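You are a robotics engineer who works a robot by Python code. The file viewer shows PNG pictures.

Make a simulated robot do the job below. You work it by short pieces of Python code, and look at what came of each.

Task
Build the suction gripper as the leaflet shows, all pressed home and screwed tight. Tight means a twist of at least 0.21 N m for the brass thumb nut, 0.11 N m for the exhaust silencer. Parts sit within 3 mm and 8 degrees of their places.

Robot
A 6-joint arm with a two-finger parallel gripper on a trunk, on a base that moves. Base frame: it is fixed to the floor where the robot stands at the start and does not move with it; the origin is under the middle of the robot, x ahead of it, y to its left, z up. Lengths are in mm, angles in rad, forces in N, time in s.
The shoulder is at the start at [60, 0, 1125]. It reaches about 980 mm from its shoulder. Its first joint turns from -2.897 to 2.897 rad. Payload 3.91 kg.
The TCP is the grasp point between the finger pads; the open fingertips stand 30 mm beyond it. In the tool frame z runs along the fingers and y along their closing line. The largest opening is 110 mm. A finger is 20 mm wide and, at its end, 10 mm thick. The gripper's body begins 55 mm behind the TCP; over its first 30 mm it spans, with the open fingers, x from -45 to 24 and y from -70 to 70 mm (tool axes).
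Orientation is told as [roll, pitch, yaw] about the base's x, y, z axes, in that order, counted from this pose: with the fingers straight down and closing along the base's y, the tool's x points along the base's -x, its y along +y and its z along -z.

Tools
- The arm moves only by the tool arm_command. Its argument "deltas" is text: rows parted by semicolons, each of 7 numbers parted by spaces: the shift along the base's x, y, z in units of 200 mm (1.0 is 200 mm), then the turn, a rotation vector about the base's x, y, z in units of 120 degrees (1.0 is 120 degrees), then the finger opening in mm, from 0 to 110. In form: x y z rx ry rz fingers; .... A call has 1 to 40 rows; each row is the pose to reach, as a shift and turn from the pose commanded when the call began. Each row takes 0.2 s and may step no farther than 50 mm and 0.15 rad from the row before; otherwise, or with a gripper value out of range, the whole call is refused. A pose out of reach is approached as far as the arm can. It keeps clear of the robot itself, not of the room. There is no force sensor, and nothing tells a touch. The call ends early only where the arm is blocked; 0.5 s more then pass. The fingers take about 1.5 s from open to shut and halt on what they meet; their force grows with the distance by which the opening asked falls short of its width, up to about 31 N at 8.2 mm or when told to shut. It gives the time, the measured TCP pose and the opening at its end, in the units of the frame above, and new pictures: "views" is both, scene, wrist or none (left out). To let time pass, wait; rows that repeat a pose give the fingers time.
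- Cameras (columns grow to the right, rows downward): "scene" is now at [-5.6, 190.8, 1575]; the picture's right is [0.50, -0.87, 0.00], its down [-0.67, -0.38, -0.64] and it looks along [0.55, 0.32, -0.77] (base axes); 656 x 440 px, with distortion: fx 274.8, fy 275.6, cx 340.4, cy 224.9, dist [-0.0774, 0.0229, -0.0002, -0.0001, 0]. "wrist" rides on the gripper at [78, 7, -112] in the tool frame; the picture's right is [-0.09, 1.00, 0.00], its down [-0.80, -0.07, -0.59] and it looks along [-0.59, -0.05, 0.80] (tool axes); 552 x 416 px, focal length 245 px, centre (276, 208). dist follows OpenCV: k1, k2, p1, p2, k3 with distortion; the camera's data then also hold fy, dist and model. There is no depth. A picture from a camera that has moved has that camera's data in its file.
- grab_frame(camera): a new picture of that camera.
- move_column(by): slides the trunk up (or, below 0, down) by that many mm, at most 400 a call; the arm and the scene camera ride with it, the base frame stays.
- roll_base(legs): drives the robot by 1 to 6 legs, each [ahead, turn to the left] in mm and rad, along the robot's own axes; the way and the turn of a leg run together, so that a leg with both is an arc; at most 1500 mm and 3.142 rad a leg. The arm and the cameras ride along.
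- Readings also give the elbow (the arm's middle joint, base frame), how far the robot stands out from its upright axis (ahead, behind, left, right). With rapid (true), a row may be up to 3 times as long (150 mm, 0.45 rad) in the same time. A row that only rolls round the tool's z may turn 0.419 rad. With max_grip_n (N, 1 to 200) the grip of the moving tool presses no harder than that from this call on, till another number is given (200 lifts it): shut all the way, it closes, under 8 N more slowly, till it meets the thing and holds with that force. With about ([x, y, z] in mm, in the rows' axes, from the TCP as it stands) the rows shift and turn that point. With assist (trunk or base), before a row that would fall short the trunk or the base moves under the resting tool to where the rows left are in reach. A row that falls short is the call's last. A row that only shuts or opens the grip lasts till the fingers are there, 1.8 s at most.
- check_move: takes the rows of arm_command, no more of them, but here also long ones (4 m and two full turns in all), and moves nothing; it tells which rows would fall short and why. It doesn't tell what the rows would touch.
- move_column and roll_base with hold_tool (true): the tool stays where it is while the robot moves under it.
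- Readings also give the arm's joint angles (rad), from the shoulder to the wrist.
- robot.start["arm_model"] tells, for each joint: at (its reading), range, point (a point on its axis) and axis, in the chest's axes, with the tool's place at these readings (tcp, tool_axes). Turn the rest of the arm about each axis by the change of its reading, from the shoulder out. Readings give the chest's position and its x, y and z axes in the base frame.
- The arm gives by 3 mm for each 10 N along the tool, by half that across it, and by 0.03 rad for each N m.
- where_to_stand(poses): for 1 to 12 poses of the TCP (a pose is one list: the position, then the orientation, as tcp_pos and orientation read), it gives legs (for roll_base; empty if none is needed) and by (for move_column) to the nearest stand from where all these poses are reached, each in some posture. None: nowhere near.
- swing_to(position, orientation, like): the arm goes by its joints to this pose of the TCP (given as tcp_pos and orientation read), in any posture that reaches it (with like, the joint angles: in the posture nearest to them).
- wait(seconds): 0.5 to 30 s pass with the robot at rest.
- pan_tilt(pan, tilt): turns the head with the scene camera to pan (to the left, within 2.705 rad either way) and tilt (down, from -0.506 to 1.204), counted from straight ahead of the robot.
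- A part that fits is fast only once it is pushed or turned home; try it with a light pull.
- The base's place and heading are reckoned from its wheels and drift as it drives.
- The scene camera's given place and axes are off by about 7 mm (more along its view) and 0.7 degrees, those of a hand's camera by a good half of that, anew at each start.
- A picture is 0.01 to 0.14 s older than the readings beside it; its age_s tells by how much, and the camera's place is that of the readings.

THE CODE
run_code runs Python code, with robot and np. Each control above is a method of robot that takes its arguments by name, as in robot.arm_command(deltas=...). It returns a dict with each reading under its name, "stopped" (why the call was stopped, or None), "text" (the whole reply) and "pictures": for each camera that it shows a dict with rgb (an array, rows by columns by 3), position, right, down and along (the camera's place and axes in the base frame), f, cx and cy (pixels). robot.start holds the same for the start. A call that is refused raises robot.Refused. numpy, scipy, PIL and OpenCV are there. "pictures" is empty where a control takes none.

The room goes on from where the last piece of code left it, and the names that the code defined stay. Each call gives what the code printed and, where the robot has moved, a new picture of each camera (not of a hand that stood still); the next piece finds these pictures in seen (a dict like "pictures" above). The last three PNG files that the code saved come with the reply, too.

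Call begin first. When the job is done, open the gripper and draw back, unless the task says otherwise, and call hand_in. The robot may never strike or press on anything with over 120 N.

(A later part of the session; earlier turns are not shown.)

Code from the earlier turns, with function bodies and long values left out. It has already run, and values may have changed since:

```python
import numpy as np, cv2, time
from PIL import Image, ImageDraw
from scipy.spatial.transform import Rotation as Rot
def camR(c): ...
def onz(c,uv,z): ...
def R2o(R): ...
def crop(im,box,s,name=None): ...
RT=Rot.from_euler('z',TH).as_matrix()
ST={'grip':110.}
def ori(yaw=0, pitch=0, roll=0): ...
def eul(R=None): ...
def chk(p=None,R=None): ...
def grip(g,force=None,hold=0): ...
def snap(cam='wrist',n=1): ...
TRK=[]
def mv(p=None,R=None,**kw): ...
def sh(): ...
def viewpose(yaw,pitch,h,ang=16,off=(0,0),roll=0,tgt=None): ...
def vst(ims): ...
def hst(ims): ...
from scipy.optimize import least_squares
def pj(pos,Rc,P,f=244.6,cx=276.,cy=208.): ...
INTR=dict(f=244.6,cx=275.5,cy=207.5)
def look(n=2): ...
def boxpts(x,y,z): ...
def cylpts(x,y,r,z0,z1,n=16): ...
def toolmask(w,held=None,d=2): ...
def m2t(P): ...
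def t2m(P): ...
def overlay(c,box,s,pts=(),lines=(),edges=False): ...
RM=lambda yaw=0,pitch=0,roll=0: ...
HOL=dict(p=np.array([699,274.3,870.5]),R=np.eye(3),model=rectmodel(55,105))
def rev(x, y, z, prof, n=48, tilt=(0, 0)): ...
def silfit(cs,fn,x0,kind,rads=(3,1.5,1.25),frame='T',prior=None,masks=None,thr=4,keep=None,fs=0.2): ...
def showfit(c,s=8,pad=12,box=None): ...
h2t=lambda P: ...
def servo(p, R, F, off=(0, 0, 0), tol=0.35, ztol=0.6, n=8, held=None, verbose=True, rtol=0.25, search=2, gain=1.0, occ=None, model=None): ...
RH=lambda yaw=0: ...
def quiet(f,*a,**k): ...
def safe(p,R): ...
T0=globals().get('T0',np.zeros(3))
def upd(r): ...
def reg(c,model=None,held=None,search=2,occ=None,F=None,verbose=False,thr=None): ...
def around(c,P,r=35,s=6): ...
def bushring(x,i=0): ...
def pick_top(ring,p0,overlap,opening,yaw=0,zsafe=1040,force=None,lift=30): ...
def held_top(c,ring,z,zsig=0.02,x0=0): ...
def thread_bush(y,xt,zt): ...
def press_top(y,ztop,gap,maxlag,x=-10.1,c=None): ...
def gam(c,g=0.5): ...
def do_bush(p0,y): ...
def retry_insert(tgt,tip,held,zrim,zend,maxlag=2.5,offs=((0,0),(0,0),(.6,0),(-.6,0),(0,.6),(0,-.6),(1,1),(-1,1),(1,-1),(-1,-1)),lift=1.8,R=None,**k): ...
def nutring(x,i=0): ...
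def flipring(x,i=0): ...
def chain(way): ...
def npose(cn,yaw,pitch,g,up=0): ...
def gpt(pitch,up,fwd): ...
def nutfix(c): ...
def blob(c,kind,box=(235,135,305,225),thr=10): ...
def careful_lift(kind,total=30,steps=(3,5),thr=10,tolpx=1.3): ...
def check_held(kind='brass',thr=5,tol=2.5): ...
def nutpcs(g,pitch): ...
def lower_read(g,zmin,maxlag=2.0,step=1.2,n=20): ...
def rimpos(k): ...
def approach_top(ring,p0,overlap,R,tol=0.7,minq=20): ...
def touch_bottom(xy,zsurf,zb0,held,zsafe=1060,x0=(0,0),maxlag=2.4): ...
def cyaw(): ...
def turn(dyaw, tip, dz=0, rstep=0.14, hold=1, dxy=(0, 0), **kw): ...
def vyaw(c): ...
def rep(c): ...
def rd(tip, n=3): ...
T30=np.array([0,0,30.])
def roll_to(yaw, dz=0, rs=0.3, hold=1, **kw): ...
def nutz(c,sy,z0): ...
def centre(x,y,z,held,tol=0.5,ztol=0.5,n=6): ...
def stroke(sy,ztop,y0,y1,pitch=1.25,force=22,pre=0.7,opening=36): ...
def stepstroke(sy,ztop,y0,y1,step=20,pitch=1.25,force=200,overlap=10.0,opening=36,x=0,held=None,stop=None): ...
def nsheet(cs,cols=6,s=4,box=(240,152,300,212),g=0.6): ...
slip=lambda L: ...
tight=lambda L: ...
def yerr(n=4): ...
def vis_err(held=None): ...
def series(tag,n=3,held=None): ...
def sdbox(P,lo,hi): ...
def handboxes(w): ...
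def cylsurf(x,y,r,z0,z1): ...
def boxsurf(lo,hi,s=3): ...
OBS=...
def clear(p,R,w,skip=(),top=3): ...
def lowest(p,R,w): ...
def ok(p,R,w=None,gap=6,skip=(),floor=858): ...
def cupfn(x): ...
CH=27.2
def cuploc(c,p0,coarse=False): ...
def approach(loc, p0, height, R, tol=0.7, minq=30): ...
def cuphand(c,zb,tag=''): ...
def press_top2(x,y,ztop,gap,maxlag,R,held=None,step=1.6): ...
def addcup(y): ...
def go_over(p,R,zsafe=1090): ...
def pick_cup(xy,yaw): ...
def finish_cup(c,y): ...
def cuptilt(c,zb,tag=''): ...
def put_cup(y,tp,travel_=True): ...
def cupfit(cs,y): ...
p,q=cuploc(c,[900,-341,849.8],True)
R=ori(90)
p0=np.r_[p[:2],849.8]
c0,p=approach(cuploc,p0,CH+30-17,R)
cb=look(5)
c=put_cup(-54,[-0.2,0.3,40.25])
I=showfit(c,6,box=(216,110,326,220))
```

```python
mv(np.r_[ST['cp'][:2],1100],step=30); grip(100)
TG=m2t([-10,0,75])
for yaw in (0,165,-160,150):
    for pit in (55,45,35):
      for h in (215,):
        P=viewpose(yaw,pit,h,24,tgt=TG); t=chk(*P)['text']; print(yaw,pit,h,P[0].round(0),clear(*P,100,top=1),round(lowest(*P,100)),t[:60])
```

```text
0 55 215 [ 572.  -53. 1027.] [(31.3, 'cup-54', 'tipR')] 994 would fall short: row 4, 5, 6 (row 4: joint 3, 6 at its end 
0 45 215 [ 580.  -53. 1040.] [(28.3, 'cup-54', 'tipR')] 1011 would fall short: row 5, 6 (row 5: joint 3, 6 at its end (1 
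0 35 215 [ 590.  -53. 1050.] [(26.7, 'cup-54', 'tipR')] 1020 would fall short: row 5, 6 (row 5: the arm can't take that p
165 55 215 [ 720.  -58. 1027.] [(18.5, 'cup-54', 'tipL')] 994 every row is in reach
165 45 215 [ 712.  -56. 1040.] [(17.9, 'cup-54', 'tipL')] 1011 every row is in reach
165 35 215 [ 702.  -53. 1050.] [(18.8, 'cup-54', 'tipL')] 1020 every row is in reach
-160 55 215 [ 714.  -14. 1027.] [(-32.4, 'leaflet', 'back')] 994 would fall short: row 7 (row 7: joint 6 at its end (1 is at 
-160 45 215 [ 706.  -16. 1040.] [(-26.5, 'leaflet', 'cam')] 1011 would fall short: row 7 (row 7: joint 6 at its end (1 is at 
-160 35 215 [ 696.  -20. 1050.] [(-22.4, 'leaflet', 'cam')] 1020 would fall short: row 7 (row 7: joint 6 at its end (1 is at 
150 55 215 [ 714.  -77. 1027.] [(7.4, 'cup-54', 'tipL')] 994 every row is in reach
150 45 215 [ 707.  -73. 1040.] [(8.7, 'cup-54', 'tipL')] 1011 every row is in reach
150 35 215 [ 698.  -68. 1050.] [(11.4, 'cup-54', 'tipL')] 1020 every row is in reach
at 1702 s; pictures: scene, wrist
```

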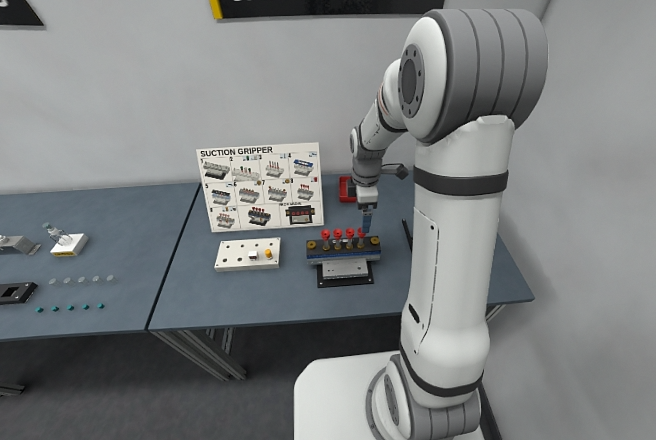

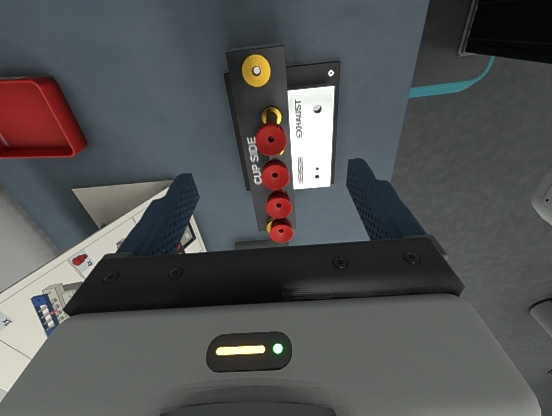

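```python
def okpath(p,R,w=None,gap=8,n=12,skip=(),floor=858):
    w=ST['grip'] if w is None else w; rv=Rot.from_matrix(R@ST['cR'].T).as_rotvec()
    for t in np.linspace(0,1,n+1)[1:]:
        pp=ST['cp']+(np.array(p)-ST['cp'])*t; RR=Rot.from_rotvec(rv*t).as_matrix()@ST['cR']; cl=clear(pp,RR,w,skip=skip,top=1)
        if (cl and cl[0][0]<gap) or lowest(pp,RR,w)<floor: raise RuntimeError('path too close at %.2f: %s'%(t,cl))
    safe(p,R)
def smv(p,R,step=25,rstep=0.11,hold=1,**k):
    okpath(p,R,**k); r=mv(np.array(p,float),R,step=step,rstep=rstep,hold=hold); assert not r.get('stopped'); return r
P=viewpose(165,48,220,27,tgt=TG)
smv(np.r_[P[0][:2],1100],ori(165)); smv(P[0]+[0,0,40],P[1]); smv(*P,step=12,hold=2)
SV=reg(look(6),verbose=True)
Image.fromarray(SV['rgb'][60:250,90:460][::-1,::-1]).resize((1480,760),Image.BICUBIC).save('a.png')
```

```text
reg (1, 0.025) d [ 0.14  0.18 -0.11  0.   -0.   -0.  ]
at 1709 s; pictures: scene, wrist, a.png
```

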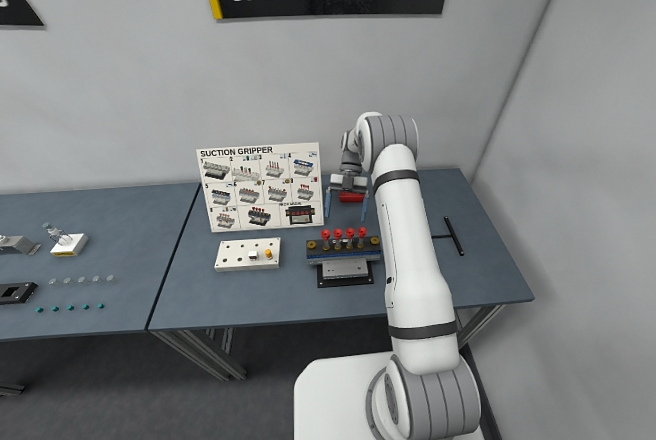

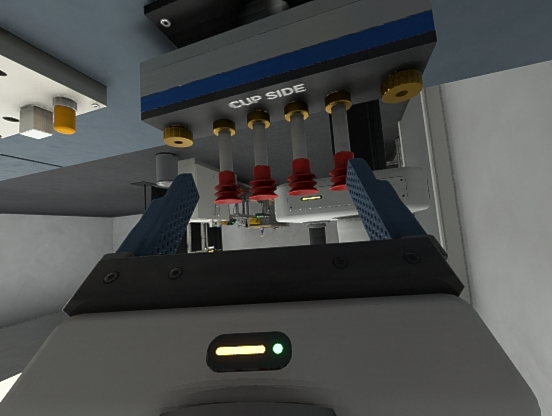

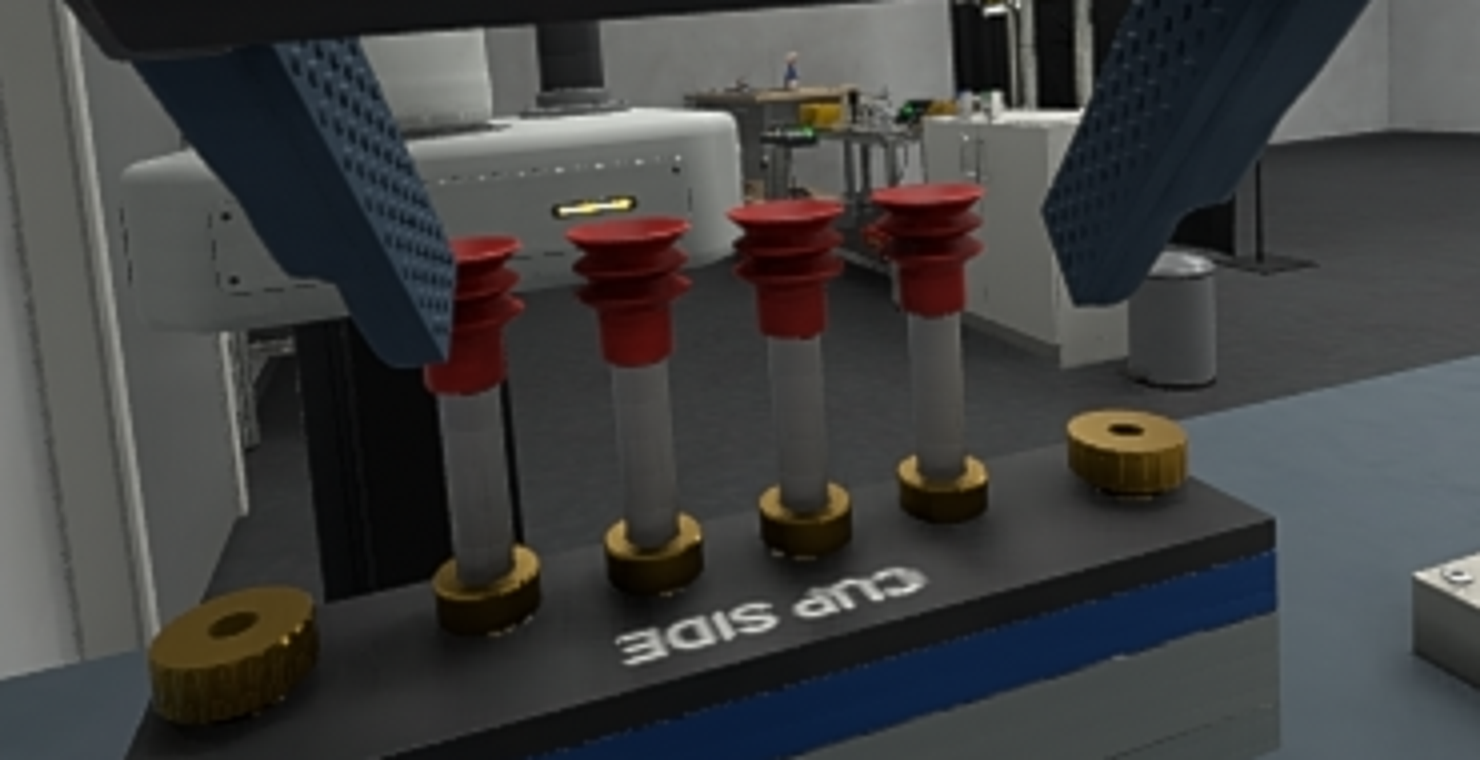

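```python
smv(P[0]+[20,0,50],P[1]); smv(np.r_[ST['cp'][:2],1105],ori(165)); smv(np.array([680,100,1105.]),ori(90)); grip(70)
OBS['sil']=h2t(cylsurf(-28,-74.5,10.5,0,36)); OBS['sens']=h2t(boxsurf((-38,-38,0),(-19,-10.5,30)))
TS=h2t([-28,-50,15]); HV=[]
cands=[(90,0,190,22),(0,0,185,22),(0,15,190,24),(-90,0,190,22),(-90,35,200,26),(-45,30,200,26),(45,30,200,26),(90,35,200,26)]
for a in cands:
    P=viewpose(*a,tgt=TS); print(a,P[0].round(0),clear(*P,70,top=1),round(lowest(*P,70)),chk(*P)['text'][:50])
print(HOL.keys(), len(HOL['model'][0]) if 'model' in HOL else None)
```

```text
(90, 0, 190, 22) [678. 232. 955.] [(26.3, 'sens', 'tipL')] 925 every row is in reach
(0, 0, 185, 22) [679. 218. 951.] [(11.0, 'sil', 'tipR')] 921 every row is in reach
(0, 15, 190, 24) [656. 218. 951.] [(12.9, 'sil', 'tipR')] 919 every row is in reach
(-90, 0, 190, 22) [664. 218. 955.] [(22.8, 'sil', 'tipL')] 925 every row is in reach
(-90, 35, 200, 26) [664. 272. 941.] [(19.4, 'sens', 'tipL')] 911 every row is in reach
(-45, 30, 200, 26) [636. 250. 945.] [(9.8, 'sens', 'tipL')] 914 every row is in reach
(45, 30, 200, 26) [646. 190. 945.] [(17.4, 'sil', 'tipR')] 914 every row is in reach
(90, 35, 200, 26) [678. 178. 941.] [(-9.1, 'cup54', 'cam')] 911 every row is in reach
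dict_keys(['p', 'R', 'model']) 136
at 1716 s; pictures: scene, wrist
```

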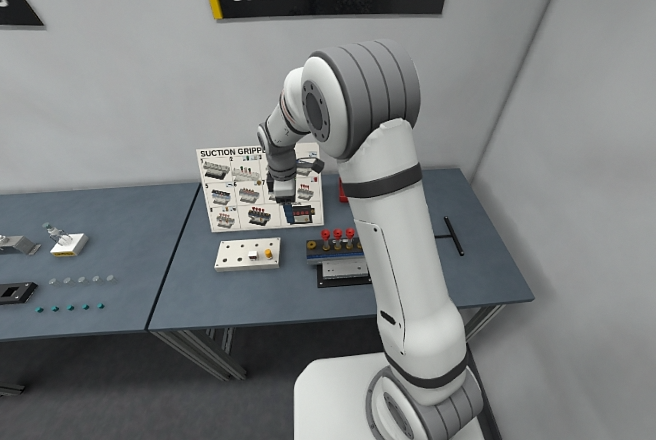

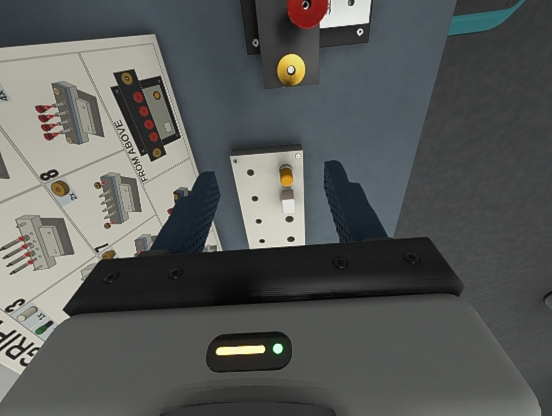

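```python
HOCC=[cylpts(-28,-74.5,12,0,37),boxpts((-39,-18),(-39,-10),(0,31))]
grip(90); HV=[]
for a in [(90,0,195,22),(45,30,210,26),(0,15,200,24),(-45,30,210,26),(-90,0,195,22)]:
    P=viewpose(*a,tgt=TS)
    if ST['cp'][2]>1050: smv(np.r_[P[0][:2],1105],P[1])
    smv(P[0]+[0,0,30],P[1]); smv(*P,hold=2); HV.append(reg(look(5),F=HOL,occ=HOCC,search=4,verbose=True))
vst([hst([around(c,TS,60,4) for c in HV[:3]]),hst([around(c,TS,60,4) for c in HV[3:]])]).save('a.png')
```

```text
reg (85, 0.067) d [ 0.15  0.38  0.69 -0.01 -0.   -0.06]
reg (95, 0.04) d [0.39 0.95 0.09 0.13 0.01 0.1 ]
!! t: 1725.6
tcp_pos: [367.9, 563.6, 965.7]
orientation: [0.039, -0.442, 1.236]
grip_width: 90.2
joint angles: [-0.604, 0.658, 0.0, 2.056, 2.812, 0.016, -2.742]
elbow: [300.1, 295.7, 1472.2]
out of reach, approached as far as the arm can: row 3 (row 3: joint 4 at its end (1 is at the shoulder); short by 4.0 mm and 0.07 rad)
joints allow a turn about the tool's z of: [5.76, -1.92]
trunk travel left (down, up): [-602.0, 8.0]
robot x, y, heading: [186.9, -6.4, 0.71]
stands out: [558.0, 260.0, 372.0, 263.0]
chest position: [183.5, -8.8, 1177.4]
chest axes: [[0.7583, 0.6519, -0.0001], [-0.6519, 0.7583, -0.0001], [0.0001, 0.0001, 1.0]]
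head pan, tilt: [-0.099, 0.85]
!! t: 1726.2
tcp_pos: [367.9, 564.1, 965.4]
orientation: [0.043, -0.435, 1.216]
grip_width: 90.2
joint angles: [-0.606, 0.66, 0.0, 2.051, 2.812, 0.005, -2.721]
elbow: [302.5, 295.5, 1470.3]
out of reach, approached as far as the arm can: row 1 (row 1: joint 4 at its end (1 is at the shoulder); short by 4.0 mm and 0.087 rad)
joints allow a turn about the tool's z of: [5.76, -5.934]
trunk travel left (down, up): [-602.0, 8.0]
robot x, y, heading: [186.9, -6.4, 0.71]
stands out: [558.0, 260.0, 373.0, 263.0]
chest position: [183.5, -8.8, 1177.4]
chest axes: [[0.7583, 0.6519, -0.0001], [-0.6519, 0.7583, 0.0], [0.0001, 0.0001, 1.0]]
head pan, tilt: [-0.099, 0.85]
reg (115, 0.06) d [0.26 1.31 0.4  0.07 0.02 0.07]
reg (105, 0.041) d [ 1.02  1.21  0.23  0.05 -0.03  0.07]
Traceback (most recent call last):
  File "code161", line 7, in <module>
    smv(P[0]+[0,0,30],P[1]); smv(*P,hold=2); HV.append(reg(look(5),F=HOL,occ=HOCC,search=4,verbose=True))
    ~~~^^^^^^^^^^^^^^^^^^^^
  File "code159", line 9, in smv
    okpath(p,R,**k); r=mv(np.array(p,float),R,step=step,rstep=rstep,hold=hold); assert not r.get('stopped'); return r
    ~~~~~~^^^^^^^^^
  File "code159", line 7, in okpath
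    safe(p,R)
    ~~~~^^^^^
  File "code59", line 3, in safe
    if 'every row' not in t: raise RuntimeError(t)
                             ^^^^^^^^^^^^^^^^^^^^^
RuntimeError: would fall short: row 3, 4 (row 3: joint 4 at its end (1 is at the shoulder); short by 5.0 mm and 0.087 rad; another posture of the arm reaches the last pose; with assist the robot looks for a place from which the rows are in reach)
at 1731 s; pictures: scene, wrist
```

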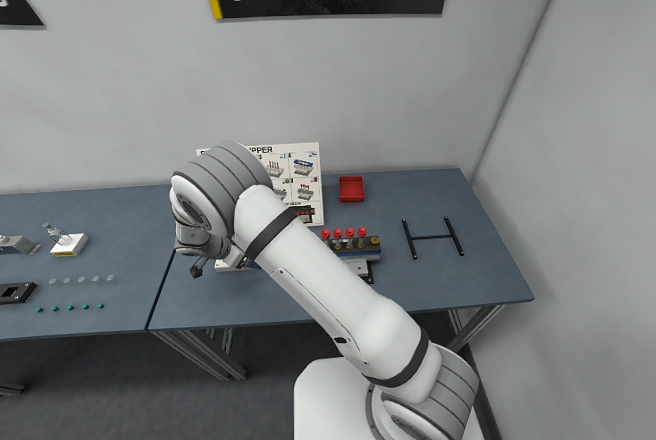

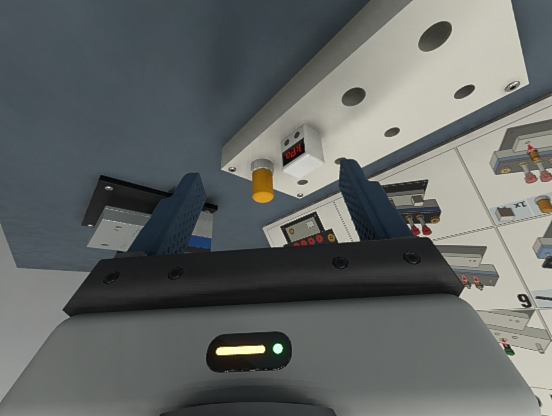

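```python
sh(); print(ST['q'])
for t in TRK[-9:]: print(t[2].round(0),eul(t[3]).round(0),t[4])
am=robot.start['arm_model']; print(am)
vst([hst([around(c,TS,55,5) for c in HV[:2]]),hst([around(c,TS,55,5) for c in HV[2:]])]).save('a.png')
```

```text
t 1731.5 p [629.9 254.4 949.7] ypr [-44.83  29.62  -0.11] w 90.2 err [-0.18 -1.15 -0.95  0.2   0.34  0.12]
[-0.88   0.878  0.     1.628  2.419 -0.838 -0.92 ]
[ 676.  233. 1107.] [90. -0.  0.] [-0.625  0.634  0.     1.497 -0.002  1.012 -0.932]
[674. 229. 992.] [90. -0. -0.] [-0.623  0.789  0.     1.566 -0.002  0.789 -0.934]
[677. 230. 961.] [90. -0. -0.] [-0.623  0.845  0.     1.559 -0.002  0.74  -0.934]
[637. 182. 983.] [45. 30.  0.] [-0.552  0.606  0.     2.124  2.306  0.148 -2.505]
[638. 184. 950.] [45. 30.  0.] [-0.553  0.682  0.     2.114  2.559  0.199 -2.758]
[641. 193. 965.] [31. 25.  2.] [-0.604  0.658  0.     2.056  2.812  0.016 -2.742]
[641. 194. 965.] [30. 25.  2.] [-0.606  0.66   0.     2.051  2.812  0.005 -2.721]
[630. 255. 980.] [-45.  30.   0.] [-0.88   0.822  0.     1.635  2.447 -0.876 -0.96 ]
[630. 254. 950.] [-45.  30.  -0.] [-0.88   0.878  0.     1.628  2.419 -0.838 -0.92 ]
{'at': [-0.17855, -0.0658, 0.0, 2.00521, 0.0, 1.20236, 0.17855], 'range': [[-2.86234, 2.86234], [-1.46608, 2.05949], [0.0, 0.0], [0.03491, 2.56563], [-2.86234, 2.86234], [-2.00713, 2.00713], [-3.00197, 3.00197]], 'point': [[60.0, 0.0, -159.8], [59.9, 0.0, 0.2], [52.2, -1.4, 119.9], [71.2, 2.0, 401.8], [193.3, 24.0, 394.4], [424.2, 65.7, 303.8], [424.2, 65.7, 233.8]], 'axis': [[0.0, 0.0, -1.0], [-0.1776, 0.9841, 0.0], [0.0, 0.0, 0.0], [-0.1776, 0.9841, 0.0], [0.918, 0.1656, -0.3602], [-0.1776, 0.9841, -0.0001], [0.0, -0.0001, -1.0]], 'slides': [False, False, False, False, False, False, False], 'tcp': [424.2, 65.7, 98.8], 'tool_axes': [[-1.0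, -0.0001, 0.0], [-0.0001, 1.0, -0.0001], [0.0, -0.0001, -1.0]]}
at 1731 s; pictures: a.png
```

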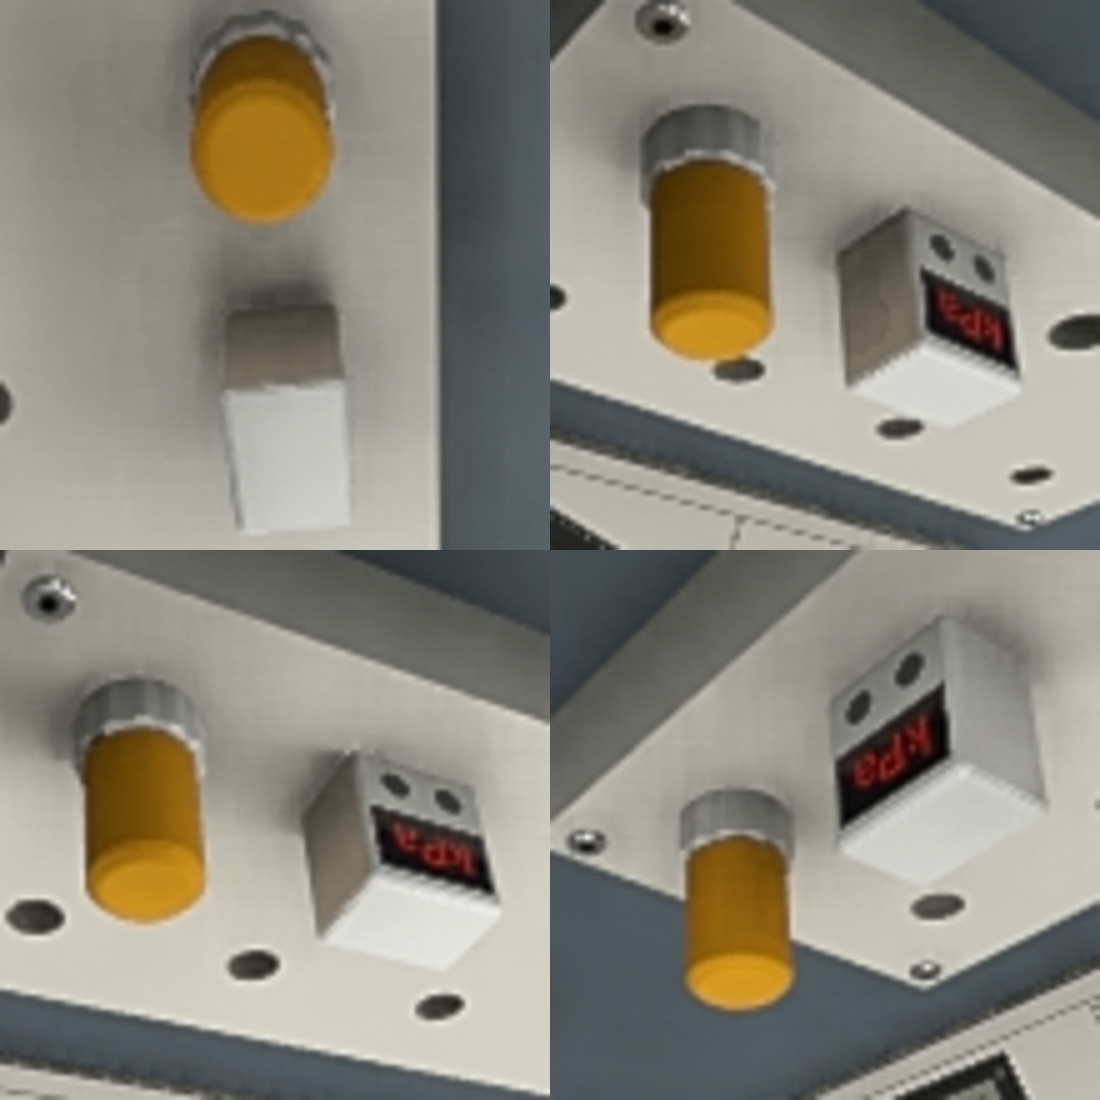

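```python
AM={k:np.array(v,float) for k,v in am.items() if k!='slides'}
def chestT():
    r=ST['r']; return RT.T@(np.array(r['chest position'])-T0),RT.T@np.array(r['chest axes']).T
def fk(q,dz=0,pts=False):
    R=np.eye(3); t=np.zeros(3); J=[]
    for i in range(7):
        a=AM['axis'][i]; p=AM['point'][i]; J.append(R@p+t)
        if np.linalg.norm(a)<0.5: continue
        Q=Rot.from_rotvec(a/np.linalg.norm(a)*(q[i]-AM['at'][i])).as_matrix(); t=t+R@(p-Q@p); R=R@Q
    cp,cR=chestT(); cp=cp+[0,0,dz]
    if pts: return np.array(J)@cR.T+cp
    return cR@(R@AM['tcp']+t)+cp,cR@R@AM['tool_axes'].T
def ik(p,R,q0,dz=0):
    ix=[0,1,3,4,5,6]
    def f(x):
        q=np.zeros(7); q[ix]=x; a,B=fk(q,dz); return np.r_[a-p,200*Rot.from_matrix(B@R.T).as_rotvec()]
    so=least_squares(f,np.array(q0,float)[ix],method='lm'); q=np.zeros(7); q[ix]=so.x; return q,np.linalg.norm(so.fun)
a,B=fk(ST['q']); print(a.round(1),eul(B).round(1),ST['p'].round(1))
smv(np.array([625,255,1030.]),ST['cR'])
for p in ([600,255,1150.],[600,255,1200.],[580,200,1200.]):
    print(p,ik(np.array(p),ST['cR'],ST['q'])[0].round(2),chk(np.array(p),ST['cR'])['text'][:60], ik(np.array(p),ori(0),[-0.8,0.6,0,1.6,0,1,0.8])[0].round(2))
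```

```text
[628.7 255.3 949.8] [-44.8  29.6  -0.1] [629.9 254.4 949.7]
[600, 255, 1150.0] [-0.92  0.53  0.    1.63  2.56 -1.14 -1.13] every row is in reach [-0.74  0.49  0.    1.62  0.    1.03  0.75]
[600, 255, 1200.0] [-0.92  0.48  0.    1.57  2.59 -1.23 -1.2 ] every row is in reach [-0.74  0.44  0.    1.55  0.    1.15  0.75]
[580, 200, 1200.0] [-0.89  0.35  0.    1.77  2.57 -1.15 -1.18] every row is in reach [-0.69  0.32  0.    1.74  0.    1.08  0.7 ]
at 1733 s; pictures: scene, wrist
```

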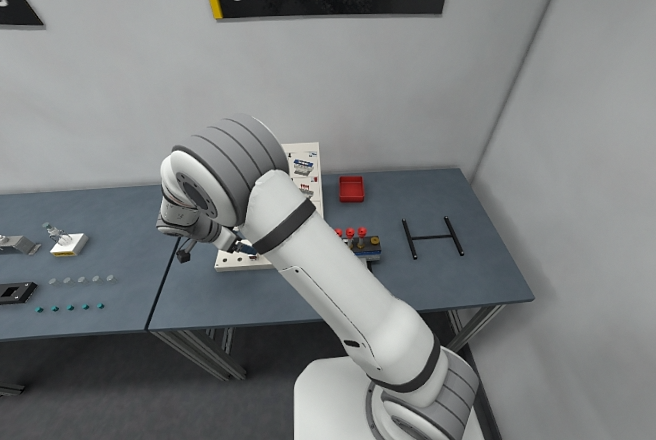

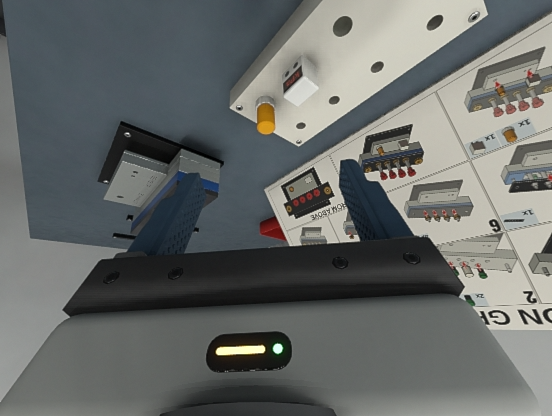

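```python
smv(np.array([600,255,1200.]),ST['cR'],step=30)
pt=np.array([600,255,1200.]); q1=ik(pt,ori(0),[-0.8,0.6,0,1.6,0,1,0.8])[0]; q0=ST['q'].copy(); worst=99
for t in np.linspace(0,1,21):
    a,B=fk(q0+(q1-q0)*t); cl=clear(a,B,90,top=1); worst=min(worst,cl[0][0] if cl else 99)
    if t in (0.25,0.5,0.75): print(t,a.round(0),cl)
print(worst); assert worst>40
r=upd(robot.swing_to(position=list(RT@pt+T0),orientation=list(R2o(RT@ori(0))),like=[float(v) for v in q1])); ST['cp']=pt.copy(); ST['cR']=ori(0); sh(); print(ST['q'])
```

```text
0.25 [ 718.  339. 1269.] [(156.0, 'leaflet', 'tipR')]
0.5 [ 697.  426. 1304.] [(181.5, 'leaflet', 'tipR')]
0.75 [ 623.  407. 1246.] [(203.5, 'leaflet', 'tipR')]
99
t 1739.0 p [ 599.6  254.4 1200.9] ypr [ 0.15 -0.17 -0.  ] w 90.2 err [-0.39 -0.63  0.88 -0.    0.17  0.15]
[-0.738  0.44   0.     1.553  0.003  1.148  0.745]
at 1739 s; pictures: scene, wrist
```

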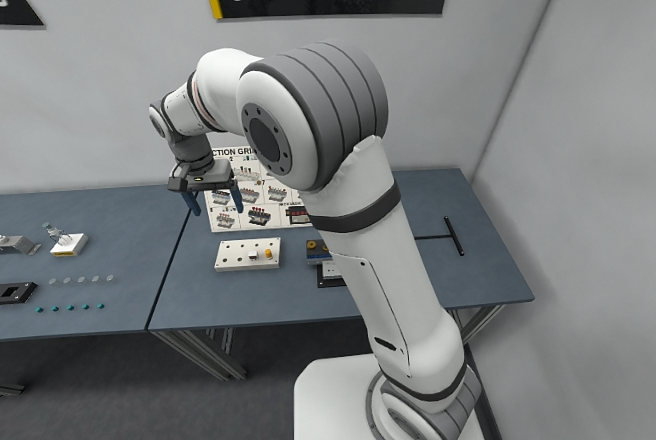

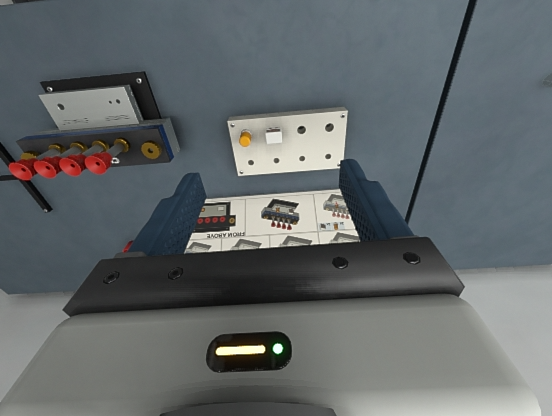

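```python
def silfn(x):
    u,v,zt,r,ch,z0=x
    return [h2t(p) for p in rev(u,v,0,[[(r,z0),(r,zt-ch),(r-ch,zt)]])]
x,q=silfit(HV,silfn,[-28,-74.5,35,9,1.5,8],'brass',rads=(3,2,1.5),prior=[9,9,9,3,0.3,3],thr=6); print('silencer',x.round(2),q); XS=x
ims=[showfit(c,6,pad=14) for c in HV]
def boxfn(x):
    cx,cy,a,b,h,th=x; Q=Rot.from_euler('z',th).as_matrix(); return boxpts((-a,a),(-b,b),(0,h))@Q.T+[cx,cy,0]
EDG=[(0,1),(2,3),(4,5),(6,7),(0,2),(1,3),(4,6),(5,7),(0,4),(1,5),(2,6),(3,7)]
def boxdraw(c,B,r=32,s=6):
    u=pj(c['position'],camR(c),B.mean(0),**INTR).round().astype(int); return overlay(c,(u[0]-r,u[1]-r,u[0]+r,u[1]+r),s,pts=[np.vstack([np.linspace(B[i],B[j],8) for i,j in EDG])])
xb=[-28,-24.4,9,13.2,29.5,0]
vst([hst(ims),hst([boxdraw(c,h2t(boxfn(xb))) for c in HV])]).save('a.png')
```

```text
silencer [-28.01 -74.93  36.17   8.97   1.89  10.56] (275, 0.177)
at 1739 s; pictures: a.png
```

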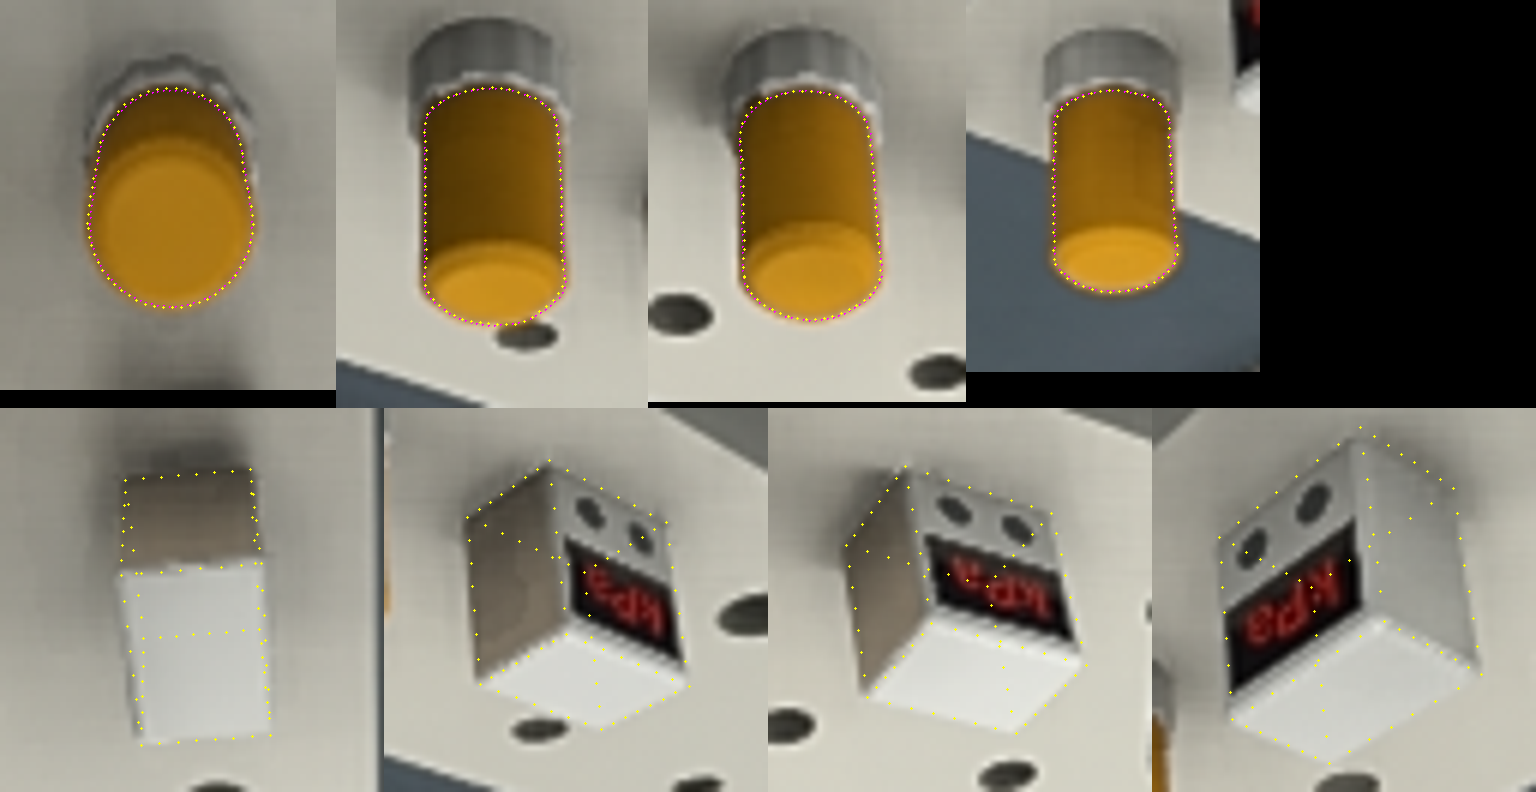

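```python
EX=np.array([-66,-44.95,0]); 
def silpose(yaw,pit,zg,g): R=RM(yaw,pit); return m2t(EX+[0,0,zg])-R@np.array(g,float),R
q00=ik(m2t(EX+[0,0,40]),RM(),[-0.1,0.5,0,2,0,0.5,0.1])[0]; print(q00.round(2))
for pit,g,zg in ((0,[0,0,26],17),(15,[0,0,22],13),(20,[0,0,22],13),(25,[0,0,22],13),(30,[0,0,22],13),(40,[0,0,20],12)):
    out=[]
    for yaw in range(-90,121,10):
        P=silpose(yaw,pit,zg,g); out.append(clear(*P,26,skip=('sil','sens'),top=1)[0][0])
    print(pit,np.round(out).astype(int))
print(list(range(-90,121,10)))
for dz in (0,-100,-200,-300):
  for pit in (20,30):
    q=q00.copy(); Q=[]
    q=ik(*silpose(0,0,13,[0,0,22]),q,dz)[0]
    for pp in np.linspace(0,pit,6): q=ik(*silpose(20,pp,13,[0,0,22]),q,dz)[0]
    for yaws in (range(20,81,10),range(20,-61,-10)):
        qq=q.copy()
        for yaw in yaws: qq=ik(*silpose(yaw,pit,13,[0,0,22]),qq,dz)[0]; Q.append(qq)
    Q=np.array(Q); print(dz,pit,'min',Q.min(0).round(2),'max',Q.max(0).round(2))
```

```text
[-0.08  0.56  0.    2.25  0.    0.33  0.09]
0 [-1 -1 -1 -1 -1 -1 -1 -1 -1 -1 -1 -1 -1 -1 -1 -1 -1 -1 -1 -1 -1 -1]
15 [-15 -14 -11  -9  -6  -3  -1  -1   7  19  16  12   7   0  -2  -5  -7 -10 -12 -15 -15 -15]
20 [-15 -14 -11  -7  -4   0   0   4  15  18  18  17  14   8   1  -2  -5  -9 -12 -15 -15 -15]
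25 [-15 -15 -10  -5  -1   0   3  11  18  18  18  17  14  12   8   1  -3  -7 -11 -15 -15 -15]
30 [-15 -15 -10  -4   0   2   8  17  17  17  17  17  14  12  11   7   1  -4  -9 -14 -15 -15]
40 [-25 -14 -10  -4   0   8  13  14  14  14  14  14  13  11  10  10  10   1  -6 -13 -15 -15]
[-90, -80, -70, -60, -50, -40, -30, -20, -10, 0, 10, 20, 30, 40, 50, 60, 70, 80, 90, 100, 110, 120]
0 20 min [-0.27  0.54  0.    2.28  1.    0.22 -3.83] max [ 0.12  0.6   0.    2.47  5.12  0.42 -2.45]
0 30 min [-0.36  0.58  0.    2.28  1.19  0.48 -3.51] max [ 0.21  0.64  0.    2.56  4.88  0.57 -2.72]
-100 20 min [-0.27  0.24  0.    2.27 -0.86  0.11 -2.05] max [0.12 0.35 0.   2.46 0.87 0.6  1.95]
-100 30 min [-0.36  0.23  0.    2.28  0.89  0.18 -4.  ] max [ 0.21  0.38  0.    2.57  5.28  0.7  -2.28]
-200 20 min [-0.27  0.    0.    2.19 -0.5   0.43 -1.82] max [0.12 0.14 0.   2.37 0.5  0.84 1.68]
-200 30 min [-0.36 -0.05  0.    2.21 -0.86  0.2  -2.07] max [0.21 0.17 0.   2.48 0.86 0.9  1.96]
-300 20 min [-0.27 -0.15  0.    2.04 -0.39  0.74 -1.68] max [0.12 0.01 0.   2.2  0.4  1.1  1.52]
-300 30 min [-0.36 -0.22  0.    2.07 -0.62  0.53 -1.87] max [0.21 0.03 0.   2.32 0.62 1.13 1.74]
at 1739 s; pictures: none, as the robot has not moved
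```

```python
sc=snap('scene'); print(ST['r']['text']); print(robot.start.get('stands out'))
print('chest',chestT()[0].round(0))
for z in (850,950,1000,1050): print(z,[onz(sc,uv,z)[:2].round(0) for uv in [(312,361),(380,357),(295,380)]])
hst([crop(sc,(260,280,520,440),3),Image.fromarray(SV['rgb'][150:260,250:450][::-1,::-1]).resize((800,440),Image.BICUBIC)]).save('a.png')
```

```text
t: 1739.0
tcp_pos: [297.2, 584.1, 1201.3]
orientation: [0.0, 0.003, 0.702]
grip_width: 90.2
joint angles: [-0.738, 0.44, 0.0, 1.553, 0.003, 1.148, 0.745]
elbow: [257.4, 233.4, 1524.6]
trunk travel left (down, up): [-602.0, 8.0]
robot x, y, heading: [186.9, -6.4, 0.71]
stands out: [528.0, 260.0, 436.0, 263.0]
chest position: [183.3, -8.7, 1177.1]
chest axes: [[0.7583, 0.6519, -0.0001], [-0.6519, 0.7583, -0.0002], [-0.0001, 0.0002, 1.0]]
head pan, tilt: [-0.099, 0.85]
[470.0, 260.0, 276.0, 263.0]
chest [ 131. -126. 1177.]
850 [array([346.,  73.]), array([ 340., -109.]), array([303., 118.])]
950 [array([320.,  66.]), array([314., -93.]), array([282., 105.])]
1000 [array([306.,  62.]), array([301., -85.]), array([271.,  99.])]
1050 [array([293.,  59.]), array([288., -77.]), array([261.,  92.])]
at 1739 s; pictures: a.png
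```

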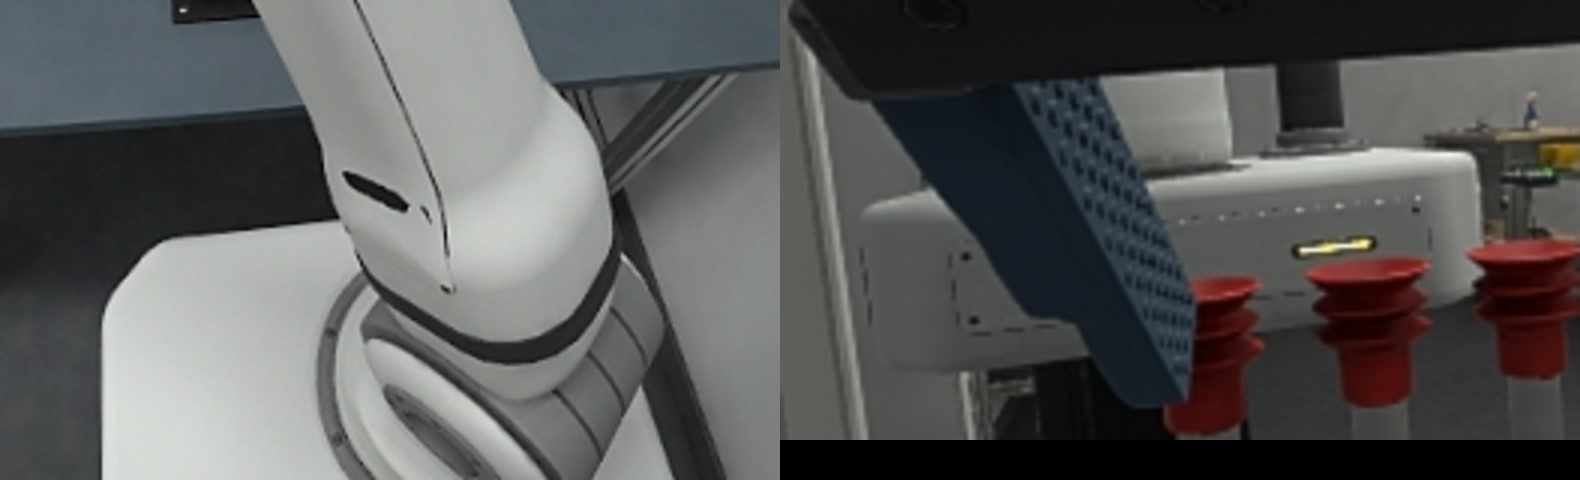

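```python
for p,R in ((h2t([-28,-75,60]),ori(0)),(m2t([-66,-45,50]),ori(0)),(m2t([-66,-45,180]),ori(0)),(np.array([600,255,1200.]),ori(0))):
    q,e=ik(p,R,ST['q'],-270); print(q.round(2),round(e,2),fk(q,-270,True)[[3,5]].round(0).tolist())
r=upd(robot.move_column(by=-270,hold_tool=True)); print(r['text']); sh()
r=robot.pan_tilt(pan=-0.1,tilt=0.72); upd(r)
```

```text
[-0.58  0.49  0.    1.46  0.    1.19  0.6 ] 0.0 [[374.0, -1.0, 1242.0], [671.0, 200.0, 1141.0]]
[-0.08  0.04  0.    2.01  0.    1.09  0.09] 0.0 [[246.0, -120.0, 1305.0], [590.0, -90.0, 1167.0]]
[-0.08 -0.02  0.    1.72  0.    1.44  0.09] 0.0 [[220.0, -123.0, 1308.0], [590.0, -91.0, 1297.0]]
[-0.74  0.5   0.    0.71  0.    1.93  0.75] 0.0 [[356.0, 28.0, 1239.0], [600.0, 255.0, 1405.0]]
t: 1743.5
tcp_pos: [297.4, 584.5, 1201.3]
orientation: [0.0, 0.003, 0.702]
grip_width: 90.2
joint angles: [-0.738, 0.497, 0.0, 0.714, 0.003, 1.929, 0.747]
elbow: [256.7, 254.2, 1240.8]
trunk travel left (down, up): [-332.0, 278.0]
robot x, y, heading: [186.9, -6.4, 0.71]
stands out: [528.0, 260.0, 436.0, 263.0]
chest position: [185.2, -7.9, 907.3]
chest axes: [[0.7583, 0.6519, -0.0002], [-0.6519, 0.7583, -0.0002], [0.0001, 0.0003, 1.0]]
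head pan, tilt: [-0.099, 0.85]
t 1743.5 p [ 600.   254.5 1200.9] ypr [ 0.15 -0.17 -0.  ] w 90.2 err [ 0.02 -0.45  0.88 -0.    0.17  0.15]
at 1745 s; pictures: scene, wrist
```

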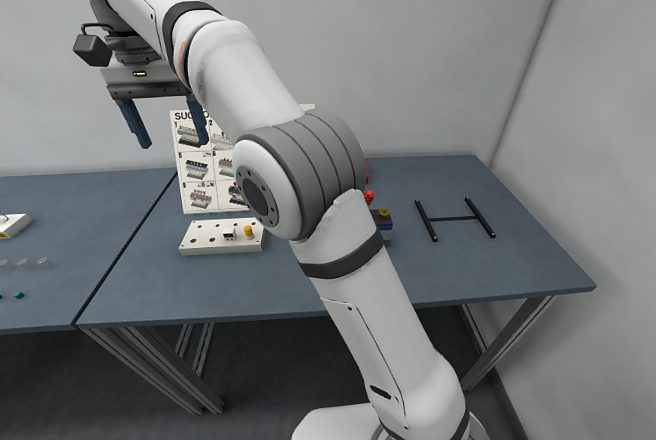

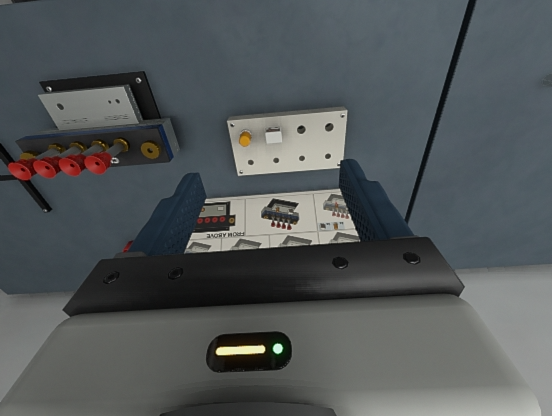

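```python
grip(30); SP=np.array([-28.0,-74.9,0])
smv(h2t(SP+[0,0,200]),RH(),step=30); smv(h2t(SP+[0,0,36.1+30+15]),RH(),step=25,hold=2)
c=servo(h2t(SP+[0,0,36.1+12]),RH(),HOL,off=T30,occ=HOCC,search=5,tol=0.7,ztol=1,gain=0.8); assert np.linalg.norm(c['err'])<2; print(c['dx'].round(2))
mv(ST['cp']-[0,0,16],step=6,hold=2)
c0=servo(h2t(SP+[0,0,36.1-6.7]),RH(),HOL,off=T30,occ=HOCC,tol=0.45,ztol=0.35,gain=0.7,n=10)
x,q=silfit([c0],lambda x:silfn([x[0],x[1],36.17,8.97,1.89,10.56]),[-28,-74.9],'brass',thr=6); print(x,q)
showfit(c0,7,box=(216,125,326,225)).save('a.png')
```

```text
servo 2 e [-0.22  0.56  0.17] ang 0.14 (111, 0.086)
[-0.18  0.87  0.62 -0.02 -0.12  0.05]
servo 7 e [ 0.19 -0.12  0.12] ang 0.15 (109, 0.078)
[-28.11  -74.902] (74, 0.184)
at 1756 s; pictures: scene, wrist, a.png
```

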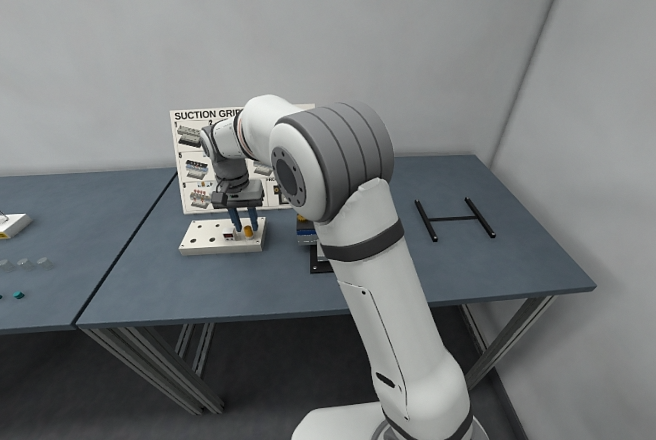

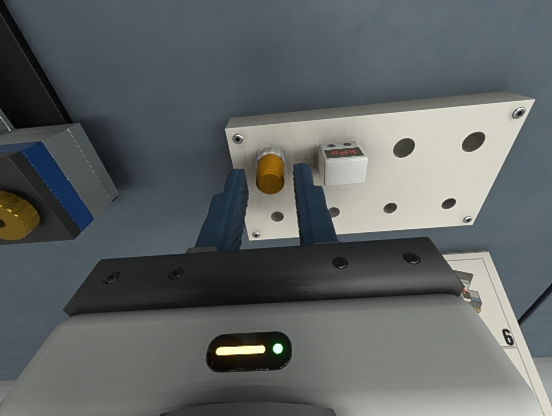

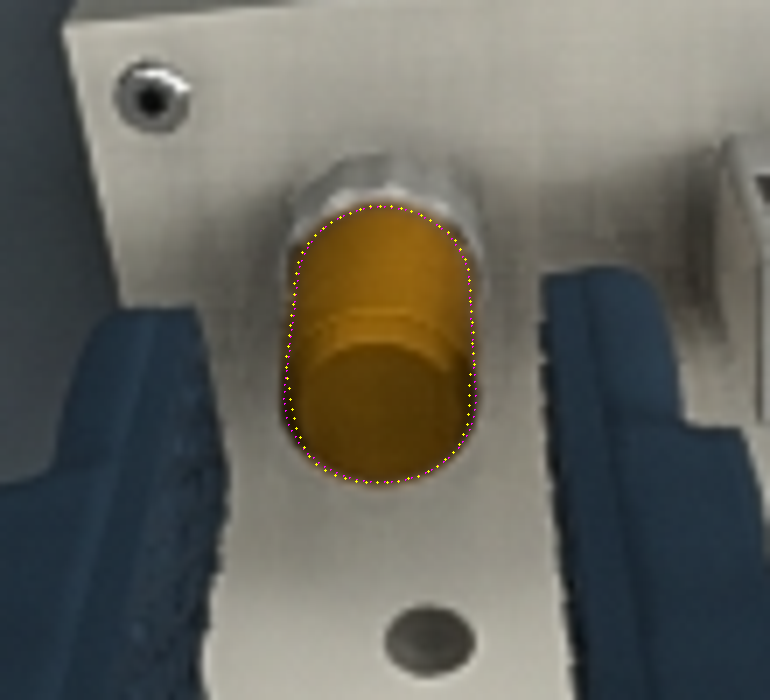

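```python
SILP=[[(8.97,-36.17+10.56),(8.97,-1.89),(7.08,0)]]   # heights from the top
def silhand(c,zt,tag=''):
    pr=[[(r,-h) for r,h in pc] for pc in SILP]
    x,q=silfit([c],lambda x:rev(x[0],x[1],zt,pr,tilt=(x[2],x[3])),[0,0,0,0],'brass',rads=(3,2,1.5),frame='tool',masks=[toolmask(c['w'],d=0)],prior=[10,10,0.2,0.2],thr=5)
    print(tag,'top',x[:2].round(2),'tilt',np.degrees(x[2:]).round(2),'at 44',(x[:2]+x[2:]*44).round(2),q); return x
ZT=(c0['vR'].T@(h2t(SP+[0,0,36.17])-c0['vp'])); print('top in tool',ZT.round(2)); ZT=ZT[2]
silhand(c0,ZT,'open')
grip(0,force=8,hold=4); c1=reg(look(3),F=HOL,occ=HOCC); print(ST['w'],(c1['vR'].T@(h2t(SP+[0,0,36.17])-c1['vp'])).round(2)); silhand(c1,ZT,'8N')
grip(0,force=200,hold=2); c1=reg(look(3),F=HOL,occ=HOCC); print(ST['w'],(c1['vR'].T@(h2t(SP+[0,0,36.17])-c1['vp'])).round(2)); silhand(c1,ZT,'31N')
ca,cb=careful_lift('brass',total=28,steps=(3,4,5),thr=25); cb=look(4); silhand(cb,ZT,'lifted')
hst([showfit(c1,6,box=(216,115,326,225)),showfit(cb,6,box=(216,115,326,225))]).save('a.png')
```

```text
top in tool [-0.18 -0.11 23.11]
open top [-0.23 -0.24] tilt [0.5 0.3] at 44 [ 0.15 -0.01] (74, 0.136)
18.3 [ 0.1  -0.32 23.44]
8N top [ 0.16 -0.34] tilt [0.33 0.28] at 44 [ 0.42 -0.13] (48, 0.206)
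17.4 [ 0.14 -0.38 23.52]
31N top [-0.06 -1.27] tilt [0.97 2.41] at 44 [0.68 0.59] (54, 0.142)
lift 3 blob shift [-0.1 -0.  16. ] w 17.4 17.4 lag [ 0.6  1.  -0.3]
lift 7 blob shift [-0.1 -0.1  1. ] w 17.4 17.4 lag [ 0.6 -0.7 -1. ]
lift 12 blob shift [-0.1 -0.2  8. ] w 17.4 17.3 lag [ 1.4  0.2 -0.7]
lift 28 blob shift [-0.1 -0.2 15. ] w 17.4 17.3 lag [ 0.8  0.1 -1.2]
lifted top [ 0.22 -1.04] tilt [0.44 1.9 ] at 44 [0.55 0.42] (52, 0.185)
at 1764 s; pictures: scene, wrist, a.png
```

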